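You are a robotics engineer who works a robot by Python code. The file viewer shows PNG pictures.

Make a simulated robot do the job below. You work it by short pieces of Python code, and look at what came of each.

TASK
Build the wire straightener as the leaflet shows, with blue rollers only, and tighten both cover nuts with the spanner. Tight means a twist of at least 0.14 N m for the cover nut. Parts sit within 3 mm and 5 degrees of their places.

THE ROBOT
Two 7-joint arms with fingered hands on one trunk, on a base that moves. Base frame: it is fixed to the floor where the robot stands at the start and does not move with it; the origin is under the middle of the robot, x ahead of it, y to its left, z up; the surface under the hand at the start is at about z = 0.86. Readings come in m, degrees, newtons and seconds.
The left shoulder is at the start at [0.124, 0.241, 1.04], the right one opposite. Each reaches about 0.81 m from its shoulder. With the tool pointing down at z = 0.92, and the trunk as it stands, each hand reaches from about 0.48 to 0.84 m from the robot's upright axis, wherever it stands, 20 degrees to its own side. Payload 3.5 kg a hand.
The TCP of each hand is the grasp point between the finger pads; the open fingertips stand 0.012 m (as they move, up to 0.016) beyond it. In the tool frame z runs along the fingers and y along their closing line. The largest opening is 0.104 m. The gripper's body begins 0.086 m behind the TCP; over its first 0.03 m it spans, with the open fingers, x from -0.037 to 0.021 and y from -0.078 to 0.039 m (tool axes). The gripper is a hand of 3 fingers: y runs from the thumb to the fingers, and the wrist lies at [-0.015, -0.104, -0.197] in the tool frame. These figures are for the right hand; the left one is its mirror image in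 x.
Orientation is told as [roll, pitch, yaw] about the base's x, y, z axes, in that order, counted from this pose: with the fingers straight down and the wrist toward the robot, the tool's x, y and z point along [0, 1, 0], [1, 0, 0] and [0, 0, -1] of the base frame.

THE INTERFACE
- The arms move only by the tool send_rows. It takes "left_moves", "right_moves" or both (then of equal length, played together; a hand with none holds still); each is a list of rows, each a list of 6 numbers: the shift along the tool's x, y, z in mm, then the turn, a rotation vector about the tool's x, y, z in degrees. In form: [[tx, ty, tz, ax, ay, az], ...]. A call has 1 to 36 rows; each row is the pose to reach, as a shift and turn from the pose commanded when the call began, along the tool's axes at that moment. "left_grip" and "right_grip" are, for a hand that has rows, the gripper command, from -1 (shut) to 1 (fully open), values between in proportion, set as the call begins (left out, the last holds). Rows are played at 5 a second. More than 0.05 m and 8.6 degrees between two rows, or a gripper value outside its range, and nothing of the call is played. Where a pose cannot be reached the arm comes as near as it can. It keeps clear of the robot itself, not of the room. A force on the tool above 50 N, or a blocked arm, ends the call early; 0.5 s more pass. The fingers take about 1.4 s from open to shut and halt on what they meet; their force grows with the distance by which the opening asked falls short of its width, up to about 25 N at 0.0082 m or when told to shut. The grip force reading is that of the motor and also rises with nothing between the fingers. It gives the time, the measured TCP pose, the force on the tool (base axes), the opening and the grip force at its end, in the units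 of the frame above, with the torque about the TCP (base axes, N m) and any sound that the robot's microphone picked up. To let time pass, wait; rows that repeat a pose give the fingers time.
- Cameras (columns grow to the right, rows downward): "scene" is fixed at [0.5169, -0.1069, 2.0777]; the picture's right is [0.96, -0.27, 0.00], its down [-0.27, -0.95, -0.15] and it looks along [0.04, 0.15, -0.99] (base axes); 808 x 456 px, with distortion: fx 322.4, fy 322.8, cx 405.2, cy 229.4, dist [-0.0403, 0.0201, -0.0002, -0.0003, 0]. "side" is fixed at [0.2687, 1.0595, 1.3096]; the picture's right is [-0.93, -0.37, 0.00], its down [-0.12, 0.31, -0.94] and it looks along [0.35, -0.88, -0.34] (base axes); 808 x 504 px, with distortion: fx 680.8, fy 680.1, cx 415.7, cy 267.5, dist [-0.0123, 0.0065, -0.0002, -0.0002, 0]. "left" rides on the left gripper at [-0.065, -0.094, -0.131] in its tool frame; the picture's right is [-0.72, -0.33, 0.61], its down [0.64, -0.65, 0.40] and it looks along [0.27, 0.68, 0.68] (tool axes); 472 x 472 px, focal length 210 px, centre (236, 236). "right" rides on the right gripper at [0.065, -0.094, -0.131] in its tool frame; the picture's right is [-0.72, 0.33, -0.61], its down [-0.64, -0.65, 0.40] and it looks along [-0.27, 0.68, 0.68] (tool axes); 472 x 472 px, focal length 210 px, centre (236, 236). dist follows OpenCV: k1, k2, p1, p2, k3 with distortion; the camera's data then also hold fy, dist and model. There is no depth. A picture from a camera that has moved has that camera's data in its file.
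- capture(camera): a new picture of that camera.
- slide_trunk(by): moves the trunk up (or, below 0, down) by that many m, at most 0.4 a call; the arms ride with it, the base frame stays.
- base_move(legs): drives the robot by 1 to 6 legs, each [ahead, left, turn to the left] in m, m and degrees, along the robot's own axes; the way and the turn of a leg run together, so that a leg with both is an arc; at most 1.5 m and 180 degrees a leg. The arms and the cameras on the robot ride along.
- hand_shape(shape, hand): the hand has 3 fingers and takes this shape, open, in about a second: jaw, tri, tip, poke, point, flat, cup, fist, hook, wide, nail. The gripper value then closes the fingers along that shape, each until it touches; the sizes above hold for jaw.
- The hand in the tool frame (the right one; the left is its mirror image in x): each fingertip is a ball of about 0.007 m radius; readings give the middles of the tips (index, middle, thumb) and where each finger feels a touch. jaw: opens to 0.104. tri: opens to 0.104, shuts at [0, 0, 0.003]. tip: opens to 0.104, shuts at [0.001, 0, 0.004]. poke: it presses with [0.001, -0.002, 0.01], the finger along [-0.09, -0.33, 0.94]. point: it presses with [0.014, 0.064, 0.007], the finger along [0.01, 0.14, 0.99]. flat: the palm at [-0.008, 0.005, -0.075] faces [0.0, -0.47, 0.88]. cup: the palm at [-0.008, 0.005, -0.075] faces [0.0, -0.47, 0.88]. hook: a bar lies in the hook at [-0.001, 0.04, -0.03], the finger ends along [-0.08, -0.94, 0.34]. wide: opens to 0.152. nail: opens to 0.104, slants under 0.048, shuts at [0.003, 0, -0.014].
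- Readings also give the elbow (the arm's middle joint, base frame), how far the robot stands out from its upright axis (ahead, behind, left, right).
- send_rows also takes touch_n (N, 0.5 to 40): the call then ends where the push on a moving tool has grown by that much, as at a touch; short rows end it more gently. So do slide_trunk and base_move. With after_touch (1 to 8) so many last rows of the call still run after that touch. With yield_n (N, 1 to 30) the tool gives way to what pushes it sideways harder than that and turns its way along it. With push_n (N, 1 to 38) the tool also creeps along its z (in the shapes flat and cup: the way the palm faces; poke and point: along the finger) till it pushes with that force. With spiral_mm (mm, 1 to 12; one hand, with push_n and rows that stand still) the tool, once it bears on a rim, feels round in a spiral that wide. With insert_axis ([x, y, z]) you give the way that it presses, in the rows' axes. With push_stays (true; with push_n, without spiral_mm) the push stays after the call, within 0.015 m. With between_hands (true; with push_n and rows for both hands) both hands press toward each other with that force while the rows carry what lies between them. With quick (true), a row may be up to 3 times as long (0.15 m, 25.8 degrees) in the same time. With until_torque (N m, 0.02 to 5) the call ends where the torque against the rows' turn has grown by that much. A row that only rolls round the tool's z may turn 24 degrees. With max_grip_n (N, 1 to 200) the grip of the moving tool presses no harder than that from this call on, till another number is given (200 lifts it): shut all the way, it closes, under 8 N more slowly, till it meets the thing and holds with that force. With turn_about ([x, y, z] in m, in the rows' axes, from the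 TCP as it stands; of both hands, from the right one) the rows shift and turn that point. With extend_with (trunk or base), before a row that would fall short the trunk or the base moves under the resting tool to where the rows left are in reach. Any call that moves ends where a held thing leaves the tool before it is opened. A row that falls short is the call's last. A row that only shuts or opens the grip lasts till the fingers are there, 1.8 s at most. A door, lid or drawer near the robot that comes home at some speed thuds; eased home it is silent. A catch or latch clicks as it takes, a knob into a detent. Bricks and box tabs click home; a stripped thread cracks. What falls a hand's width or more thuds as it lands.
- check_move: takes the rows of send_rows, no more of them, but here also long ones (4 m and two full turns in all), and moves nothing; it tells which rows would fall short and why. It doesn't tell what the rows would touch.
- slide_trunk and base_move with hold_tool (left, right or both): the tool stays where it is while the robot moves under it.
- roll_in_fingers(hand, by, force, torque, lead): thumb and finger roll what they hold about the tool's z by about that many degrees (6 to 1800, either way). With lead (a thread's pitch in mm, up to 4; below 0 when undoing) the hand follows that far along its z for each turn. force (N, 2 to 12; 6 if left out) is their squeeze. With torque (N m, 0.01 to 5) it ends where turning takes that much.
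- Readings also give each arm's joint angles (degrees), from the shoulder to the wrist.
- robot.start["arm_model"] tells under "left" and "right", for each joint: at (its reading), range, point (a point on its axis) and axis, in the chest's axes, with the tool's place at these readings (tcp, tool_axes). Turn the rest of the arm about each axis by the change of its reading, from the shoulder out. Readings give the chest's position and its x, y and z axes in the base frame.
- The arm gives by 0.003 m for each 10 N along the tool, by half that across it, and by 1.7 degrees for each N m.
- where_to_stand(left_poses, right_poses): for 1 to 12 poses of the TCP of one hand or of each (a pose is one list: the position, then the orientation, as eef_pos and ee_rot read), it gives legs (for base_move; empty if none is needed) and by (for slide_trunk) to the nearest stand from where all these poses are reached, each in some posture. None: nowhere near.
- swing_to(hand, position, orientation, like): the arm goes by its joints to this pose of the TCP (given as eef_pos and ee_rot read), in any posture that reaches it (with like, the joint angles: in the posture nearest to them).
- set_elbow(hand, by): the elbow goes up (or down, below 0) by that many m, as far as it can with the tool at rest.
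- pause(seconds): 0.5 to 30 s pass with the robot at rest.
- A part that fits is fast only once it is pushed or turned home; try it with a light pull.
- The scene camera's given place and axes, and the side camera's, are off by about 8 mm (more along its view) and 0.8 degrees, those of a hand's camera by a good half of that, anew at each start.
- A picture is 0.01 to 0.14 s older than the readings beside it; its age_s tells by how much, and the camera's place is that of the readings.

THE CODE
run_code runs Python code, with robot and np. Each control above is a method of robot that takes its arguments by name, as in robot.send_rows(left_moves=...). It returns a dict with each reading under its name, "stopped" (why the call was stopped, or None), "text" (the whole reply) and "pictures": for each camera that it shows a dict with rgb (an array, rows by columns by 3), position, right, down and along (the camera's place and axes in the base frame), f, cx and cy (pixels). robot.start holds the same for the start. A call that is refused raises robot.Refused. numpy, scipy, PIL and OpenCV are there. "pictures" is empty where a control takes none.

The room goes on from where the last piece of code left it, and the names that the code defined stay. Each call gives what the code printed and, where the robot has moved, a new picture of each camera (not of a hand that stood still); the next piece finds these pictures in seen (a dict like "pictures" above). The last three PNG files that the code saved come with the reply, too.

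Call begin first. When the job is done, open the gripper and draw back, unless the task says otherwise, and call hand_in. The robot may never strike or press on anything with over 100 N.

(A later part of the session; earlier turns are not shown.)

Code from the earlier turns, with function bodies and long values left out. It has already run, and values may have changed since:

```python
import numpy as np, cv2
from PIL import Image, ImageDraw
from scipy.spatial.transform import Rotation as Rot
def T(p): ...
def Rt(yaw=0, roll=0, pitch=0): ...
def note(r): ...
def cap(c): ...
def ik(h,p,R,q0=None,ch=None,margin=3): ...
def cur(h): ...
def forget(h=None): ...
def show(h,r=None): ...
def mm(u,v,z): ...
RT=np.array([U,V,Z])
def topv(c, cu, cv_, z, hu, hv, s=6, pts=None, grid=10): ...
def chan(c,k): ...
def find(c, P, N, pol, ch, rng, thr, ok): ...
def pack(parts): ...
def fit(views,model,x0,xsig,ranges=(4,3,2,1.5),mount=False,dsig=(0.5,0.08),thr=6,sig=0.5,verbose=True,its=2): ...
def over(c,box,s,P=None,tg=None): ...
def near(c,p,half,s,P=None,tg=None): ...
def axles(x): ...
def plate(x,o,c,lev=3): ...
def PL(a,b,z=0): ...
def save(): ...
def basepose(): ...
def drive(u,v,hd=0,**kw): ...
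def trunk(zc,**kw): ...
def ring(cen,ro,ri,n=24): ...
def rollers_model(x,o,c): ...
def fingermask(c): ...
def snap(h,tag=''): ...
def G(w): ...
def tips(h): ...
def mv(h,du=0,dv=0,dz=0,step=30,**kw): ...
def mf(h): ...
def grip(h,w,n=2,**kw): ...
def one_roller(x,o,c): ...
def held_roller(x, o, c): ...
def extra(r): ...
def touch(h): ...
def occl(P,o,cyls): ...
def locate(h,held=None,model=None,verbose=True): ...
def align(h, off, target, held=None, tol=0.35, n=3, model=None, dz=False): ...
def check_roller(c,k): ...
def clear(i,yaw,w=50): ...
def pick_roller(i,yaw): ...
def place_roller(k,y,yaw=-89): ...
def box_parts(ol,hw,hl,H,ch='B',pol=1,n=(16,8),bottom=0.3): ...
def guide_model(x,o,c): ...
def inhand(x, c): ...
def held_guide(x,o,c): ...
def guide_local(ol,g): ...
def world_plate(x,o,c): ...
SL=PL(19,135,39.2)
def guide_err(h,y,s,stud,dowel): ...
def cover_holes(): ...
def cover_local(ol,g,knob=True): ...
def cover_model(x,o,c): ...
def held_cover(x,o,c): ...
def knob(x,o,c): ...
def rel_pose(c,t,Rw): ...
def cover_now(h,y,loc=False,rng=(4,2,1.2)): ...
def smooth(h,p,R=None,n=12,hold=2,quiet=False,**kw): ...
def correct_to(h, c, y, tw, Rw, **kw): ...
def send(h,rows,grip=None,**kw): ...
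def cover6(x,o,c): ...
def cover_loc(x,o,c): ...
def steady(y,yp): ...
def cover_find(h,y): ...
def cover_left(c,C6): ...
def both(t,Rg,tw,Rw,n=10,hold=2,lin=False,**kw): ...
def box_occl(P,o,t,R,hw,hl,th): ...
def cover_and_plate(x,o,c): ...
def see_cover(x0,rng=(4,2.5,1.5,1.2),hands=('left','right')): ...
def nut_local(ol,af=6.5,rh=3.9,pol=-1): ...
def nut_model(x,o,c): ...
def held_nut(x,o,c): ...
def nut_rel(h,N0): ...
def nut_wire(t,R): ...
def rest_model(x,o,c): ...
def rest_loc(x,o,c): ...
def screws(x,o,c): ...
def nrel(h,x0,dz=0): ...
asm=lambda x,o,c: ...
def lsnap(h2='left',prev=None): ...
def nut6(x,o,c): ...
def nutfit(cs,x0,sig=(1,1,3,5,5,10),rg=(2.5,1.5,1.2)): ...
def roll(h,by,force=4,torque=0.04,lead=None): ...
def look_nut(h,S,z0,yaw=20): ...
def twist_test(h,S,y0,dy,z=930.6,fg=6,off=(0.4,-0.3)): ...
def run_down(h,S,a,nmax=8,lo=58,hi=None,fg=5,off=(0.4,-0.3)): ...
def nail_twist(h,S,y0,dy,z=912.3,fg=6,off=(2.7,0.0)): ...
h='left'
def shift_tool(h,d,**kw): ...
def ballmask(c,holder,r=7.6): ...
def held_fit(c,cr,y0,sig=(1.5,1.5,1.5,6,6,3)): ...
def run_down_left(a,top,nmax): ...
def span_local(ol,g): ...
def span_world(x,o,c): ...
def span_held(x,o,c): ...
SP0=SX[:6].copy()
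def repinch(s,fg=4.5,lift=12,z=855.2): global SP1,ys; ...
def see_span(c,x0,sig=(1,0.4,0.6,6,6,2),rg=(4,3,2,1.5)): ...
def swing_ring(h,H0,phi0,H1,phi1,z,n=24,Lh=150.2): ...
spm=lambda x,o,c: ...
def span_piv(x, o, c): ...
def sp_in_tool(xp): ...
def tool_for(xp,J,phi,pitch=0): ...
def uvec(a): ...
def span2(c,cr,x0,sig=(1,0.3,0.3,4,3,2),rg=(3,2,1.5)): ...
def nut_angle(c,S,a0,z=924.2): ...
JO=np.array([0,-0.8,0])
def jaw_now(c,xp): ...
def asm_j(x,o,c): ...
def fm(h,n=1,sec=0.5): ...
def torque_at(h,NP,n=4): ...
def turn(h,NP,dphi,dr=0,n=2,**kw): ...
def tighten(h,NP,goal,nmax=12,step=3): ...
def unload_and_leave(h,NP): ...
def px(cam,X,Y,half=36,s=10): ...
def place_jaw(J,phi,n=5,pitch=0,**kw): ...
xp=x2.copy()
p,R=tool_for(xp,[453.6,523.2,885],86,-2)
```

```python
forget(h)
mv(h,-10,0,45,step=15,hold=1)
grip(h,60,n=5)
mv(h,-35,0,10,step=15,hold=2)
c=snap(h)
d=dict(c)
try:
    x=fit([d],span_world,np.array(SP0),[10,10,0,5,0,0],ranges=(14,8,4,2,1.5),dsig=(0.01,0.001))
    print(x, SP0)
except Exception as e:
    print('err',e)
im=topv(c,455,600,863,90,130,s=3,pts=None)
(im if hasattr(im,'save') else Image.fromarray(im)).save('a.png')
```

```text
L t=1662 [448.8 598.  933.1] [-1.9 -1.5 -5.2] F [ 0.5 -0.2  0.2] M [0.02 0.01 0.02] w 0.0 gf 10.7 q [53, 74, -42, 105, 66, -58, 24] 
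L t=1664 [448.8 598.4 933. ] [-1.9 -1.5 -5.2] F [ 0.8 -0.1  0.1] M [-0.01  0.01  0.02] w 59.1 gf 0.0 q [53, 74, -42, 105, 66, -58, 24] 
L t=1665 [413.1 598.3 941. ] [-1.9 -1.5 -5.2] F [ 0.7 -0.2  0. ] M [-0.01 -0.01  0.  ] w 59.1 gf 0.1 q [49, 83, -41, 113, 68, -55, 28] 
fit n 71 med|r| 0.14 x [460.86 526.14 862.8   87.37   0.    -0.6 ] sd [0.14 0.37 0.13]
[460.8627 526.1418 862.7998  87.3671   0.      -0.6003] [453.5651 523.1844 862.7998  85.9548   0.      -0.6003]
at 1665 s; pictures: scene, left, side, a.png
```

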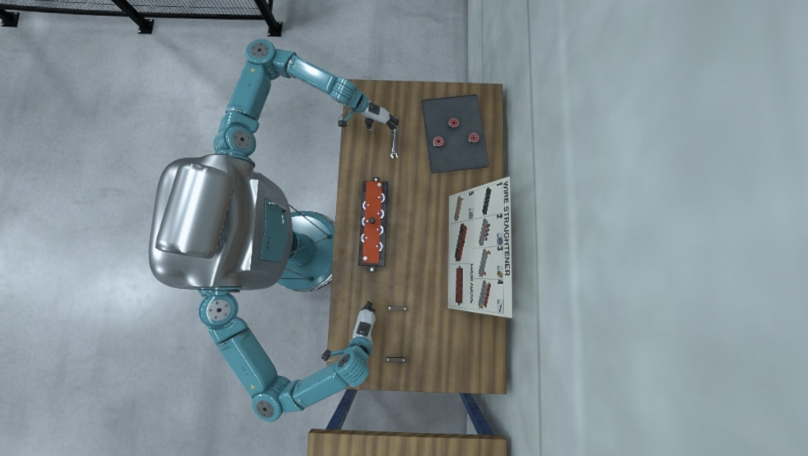

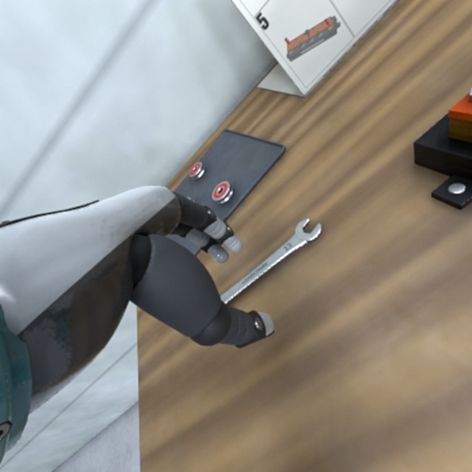

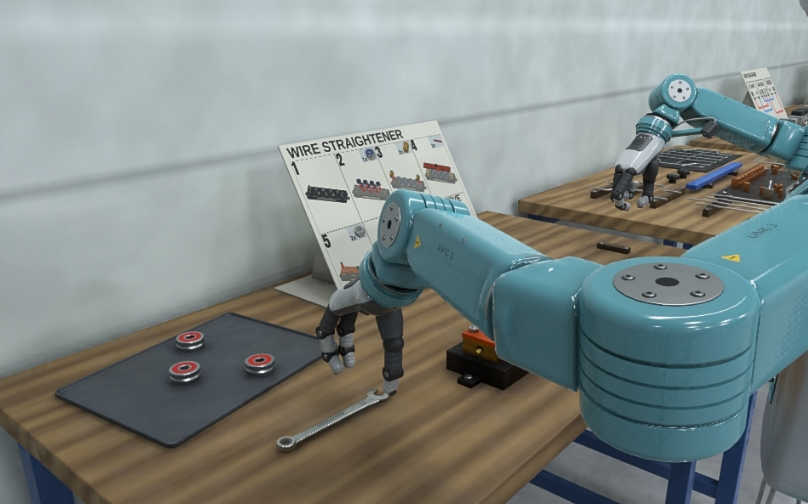

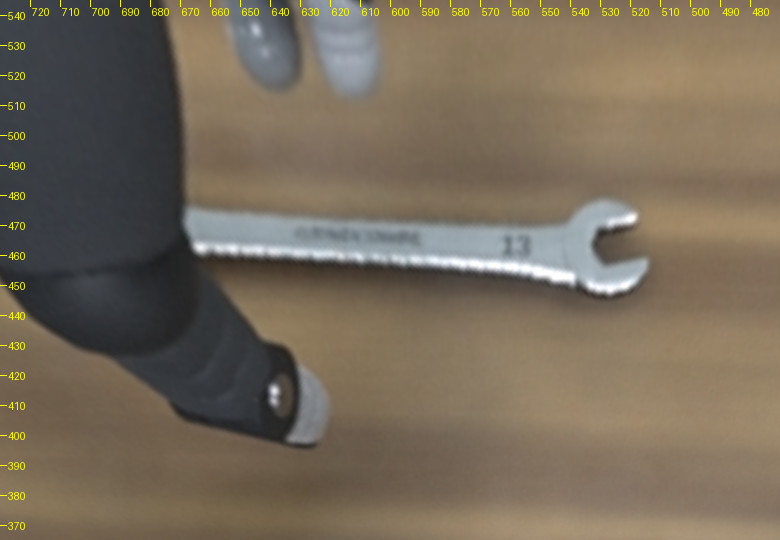

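```python
mv(h,0,0,50,step=25,hold=1)
smooth(h,mm(470,440,990),Rt(-50),n=14,hold=3)
c=lsnap(h)
x=nut_angle(c,SL,30.2); print(x)
a=near(c,np.r_[SL[:2],915],50,6)
(a if hasattr(a,'save') else Image.fromarray(a)).save('a.png')
cr=cap('right')
Image.fromarray(cr['rgb'][80:240,150:310]).resize((800,800),Image.LANCZOS).save('b.png')
```

```text
L t=1666 [412.9 600.  990.7] [-1.9 -1.5 -5.2] F [-1.4 -0.9 -0.1] M [-0.03 -0.01  0.01] w 59.1 gf 0.1 q [54, 83, -37, 113, 74, -63, 26] 
L t=1669 [469.7 441.9 989.7] [ -0.1   0.1 -50.2] F [ 0.1 -0.8 -1.3] M [-0.01  0.02  0.02] w 59.1 gf 0.1 q [70, 49, -43, 96, 81, -78, -13] 
fit n 24 med|r| 0.32 x [410.99 388.8  924.2    0.     0.    29.68] sd [0.1  0.11 2.7 ]
[410.9855 388.799  924.2      0.       0.      29.6802]
at 1669 s; pictures: scene, left, side, a.png, b.png
```

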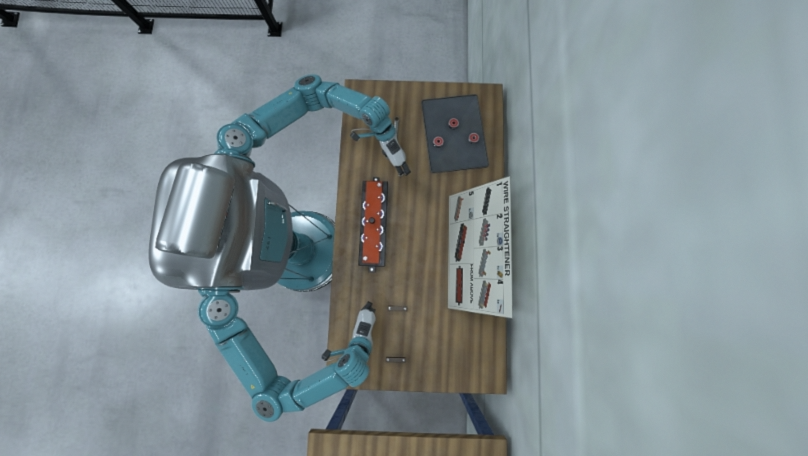

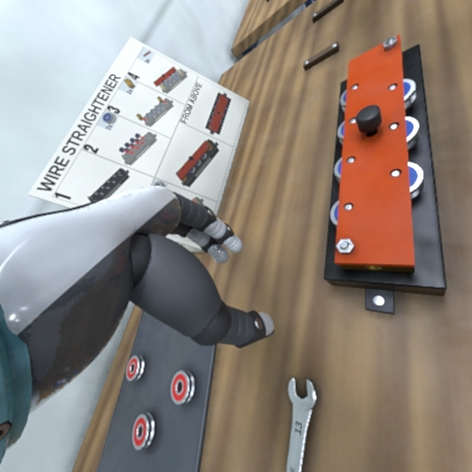

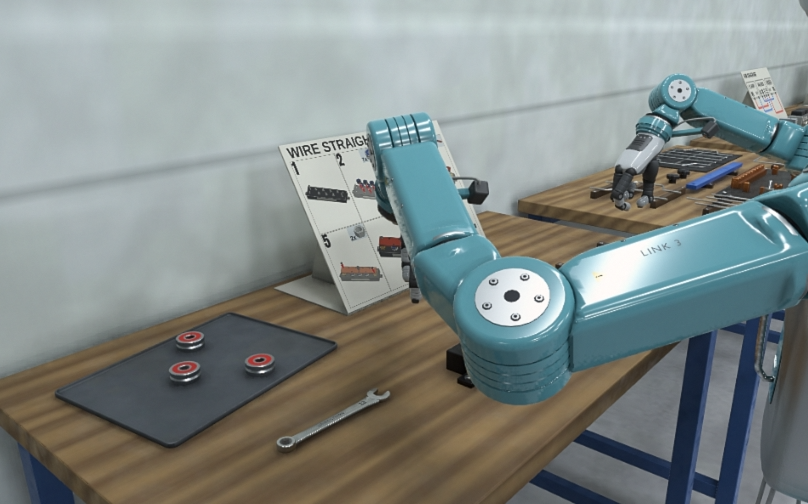

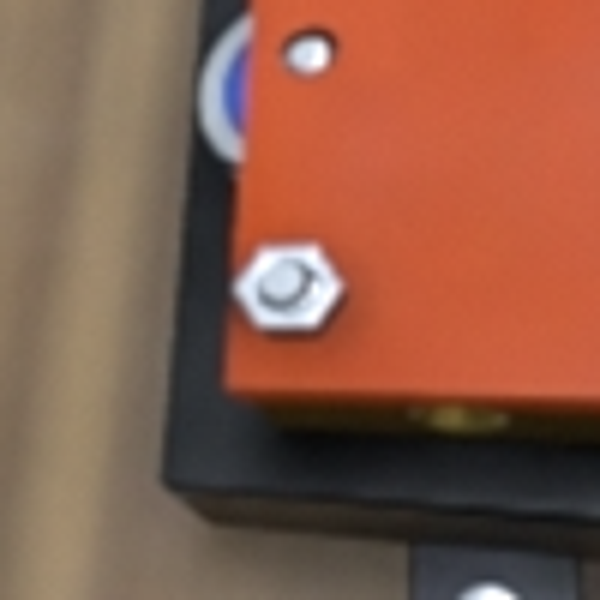

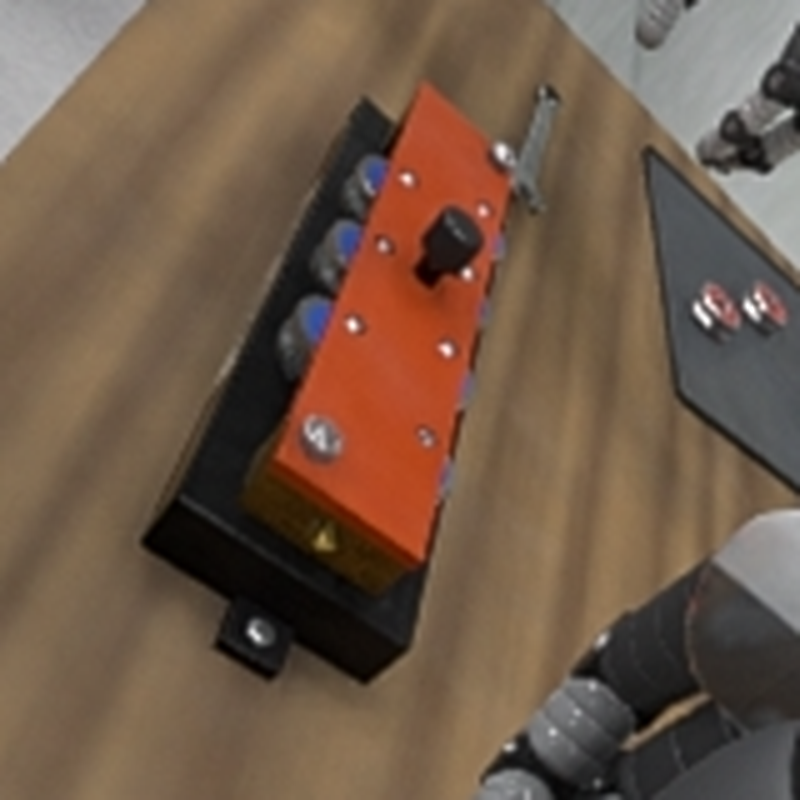

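```python
smooth(h,mm(440,560,1050),Rt(-35),n=12,hold=1)
mv('right',0,-20,55,step=20,hold=1)
note(robot.hand_shape(shape='jaw',hand='right'))
forget()
grip('left',104,n=6); grip('right',104,n=6)
drive(-0.28,0.203,0)
show('left'); show('right')
cs=cap('side'); Image.fromarray(cs['rgb'][230:430,400:660]).resize((1040,800),Image.LANCZOS).save('a.png')
cc=cap('scene'); Image.fromarray(cc['rgb'][70:400,320:530]).resize((630,990),Image.LANCZOS).save('b.png')
```

```text
L t=1672 [ 439.6  559.4 1049.8] [ -0.2  -0.1 -35.3] F [-0.1  0.3 -0.2] M [ 0.03 -0.01 -0.02] w 59.1 gf 0.1 q [71, 66, -36, 98, 88, -81, -9] 
R t=1673 [ 389.8 -100.2 1045.5] [ 0.1  0.1 75.1] F [-0.7 -0.1 -0.2] M [-0.   -0.02  0.03] w 24.4 gf 0.1 q [73, 60, -38, 97, 106, -92, -39] 
L t=1680 [ 439.6  559.3 1049.6] [ -0.2  -0.1 -35.3] F [-0.1 -0.   0.7] M [ 0.   -0.01  0.  ] w 96.2 gf 0.1 q [71, 66, -36, 98, 88, -81, -9] 
R t=1682 [ 389.9  -99.8 1045. ] [ 0.   0.2 75.1] F [0.8 0.1 0.3] M [-0.01 -0.    0.02] w 103.5 gf 0.0 q [73, 60, -38, 97, 106, -92, -39] 
base [-0.274  0.202 -0.7  ] chest [-0.218  0.199  1.166]  
L t=1683 [ 247.5  558.  1050.4] [ -0.2  -0.1 -35.5] F [-0.8  0.2  0.3] M [-0.   -0.02  0.  ] w 96.2 gf 0.0 q [71, 66, -36, 98, 88, -82, -9] 
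R t=1683 [ 195.8 -101.9 1046.2] [ 0.   0.1 75. ] F [-0.5 -0.1 -0.4] M [ 0.02 -0.02  0.01] w 103.5 gf 0.1 q [73, 60, -38, 97, 106, -92, -39]
at 1684 s; pictures: scene, right, left, side, a.png, b.png
```

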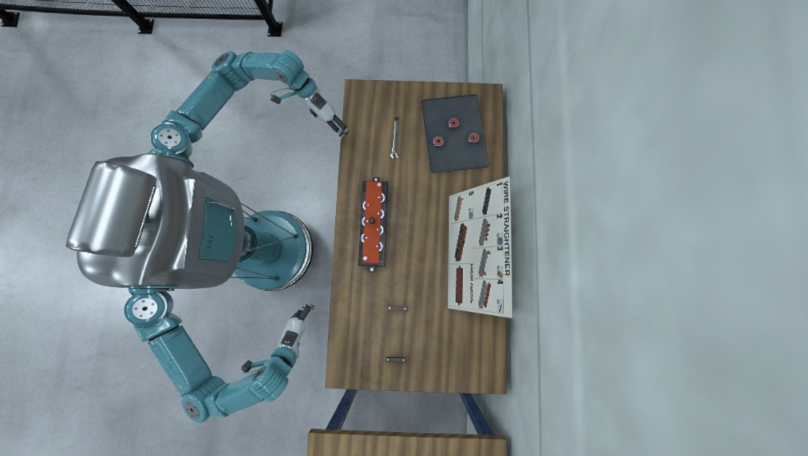

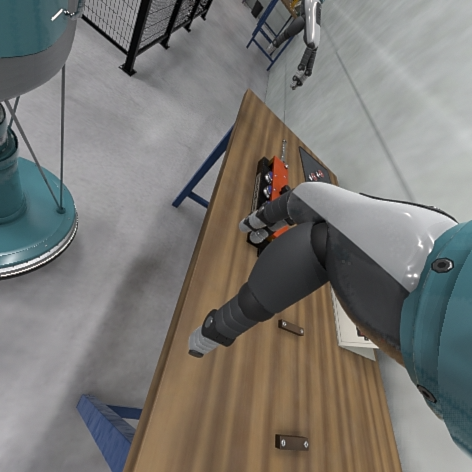

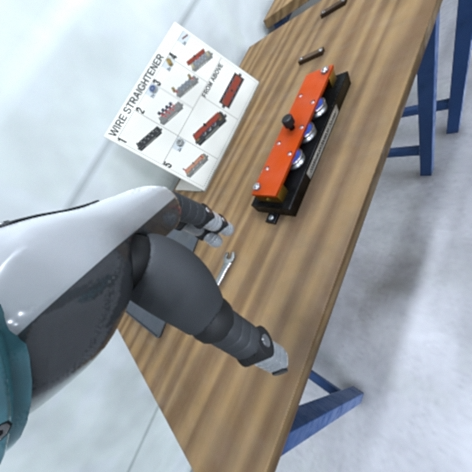

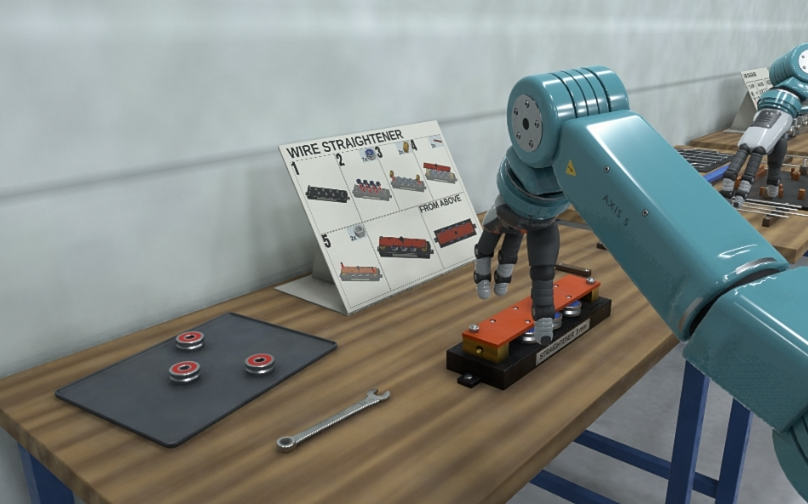

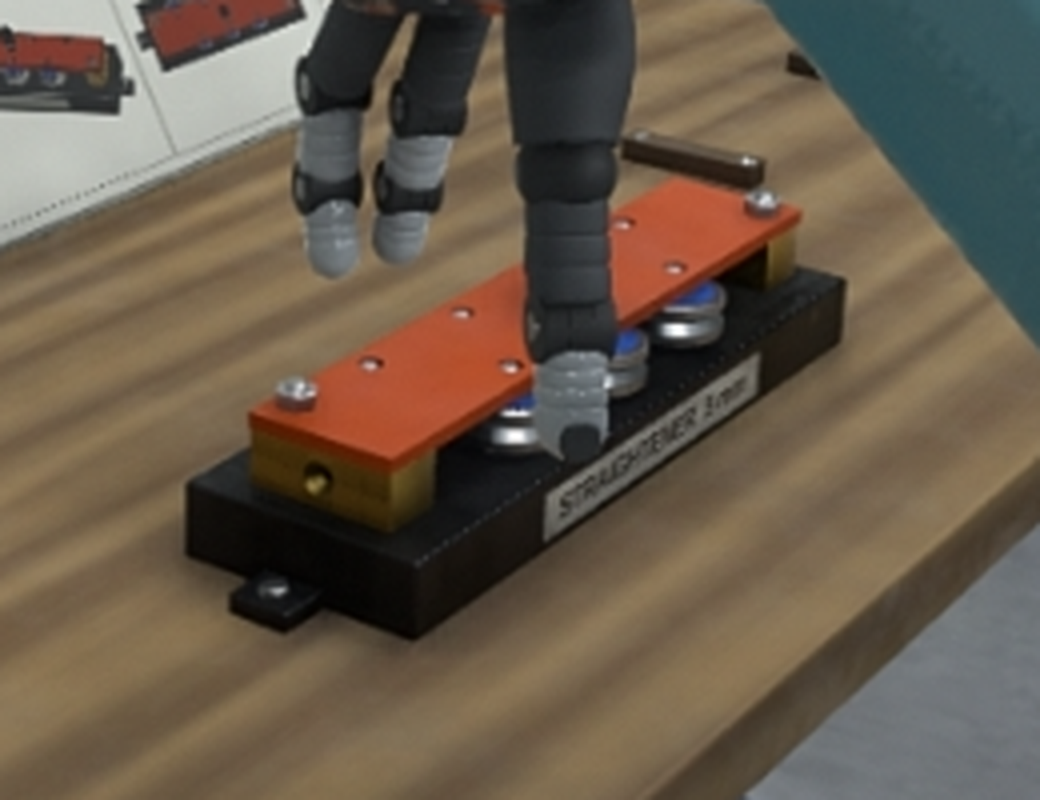

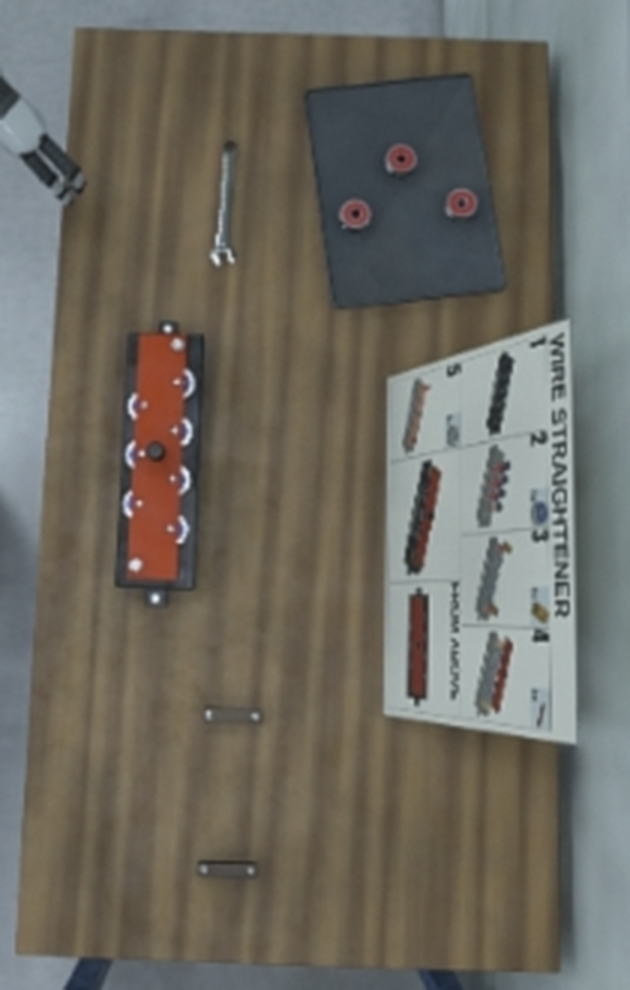

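Request:
hand_in()

```text
Handed in.
```

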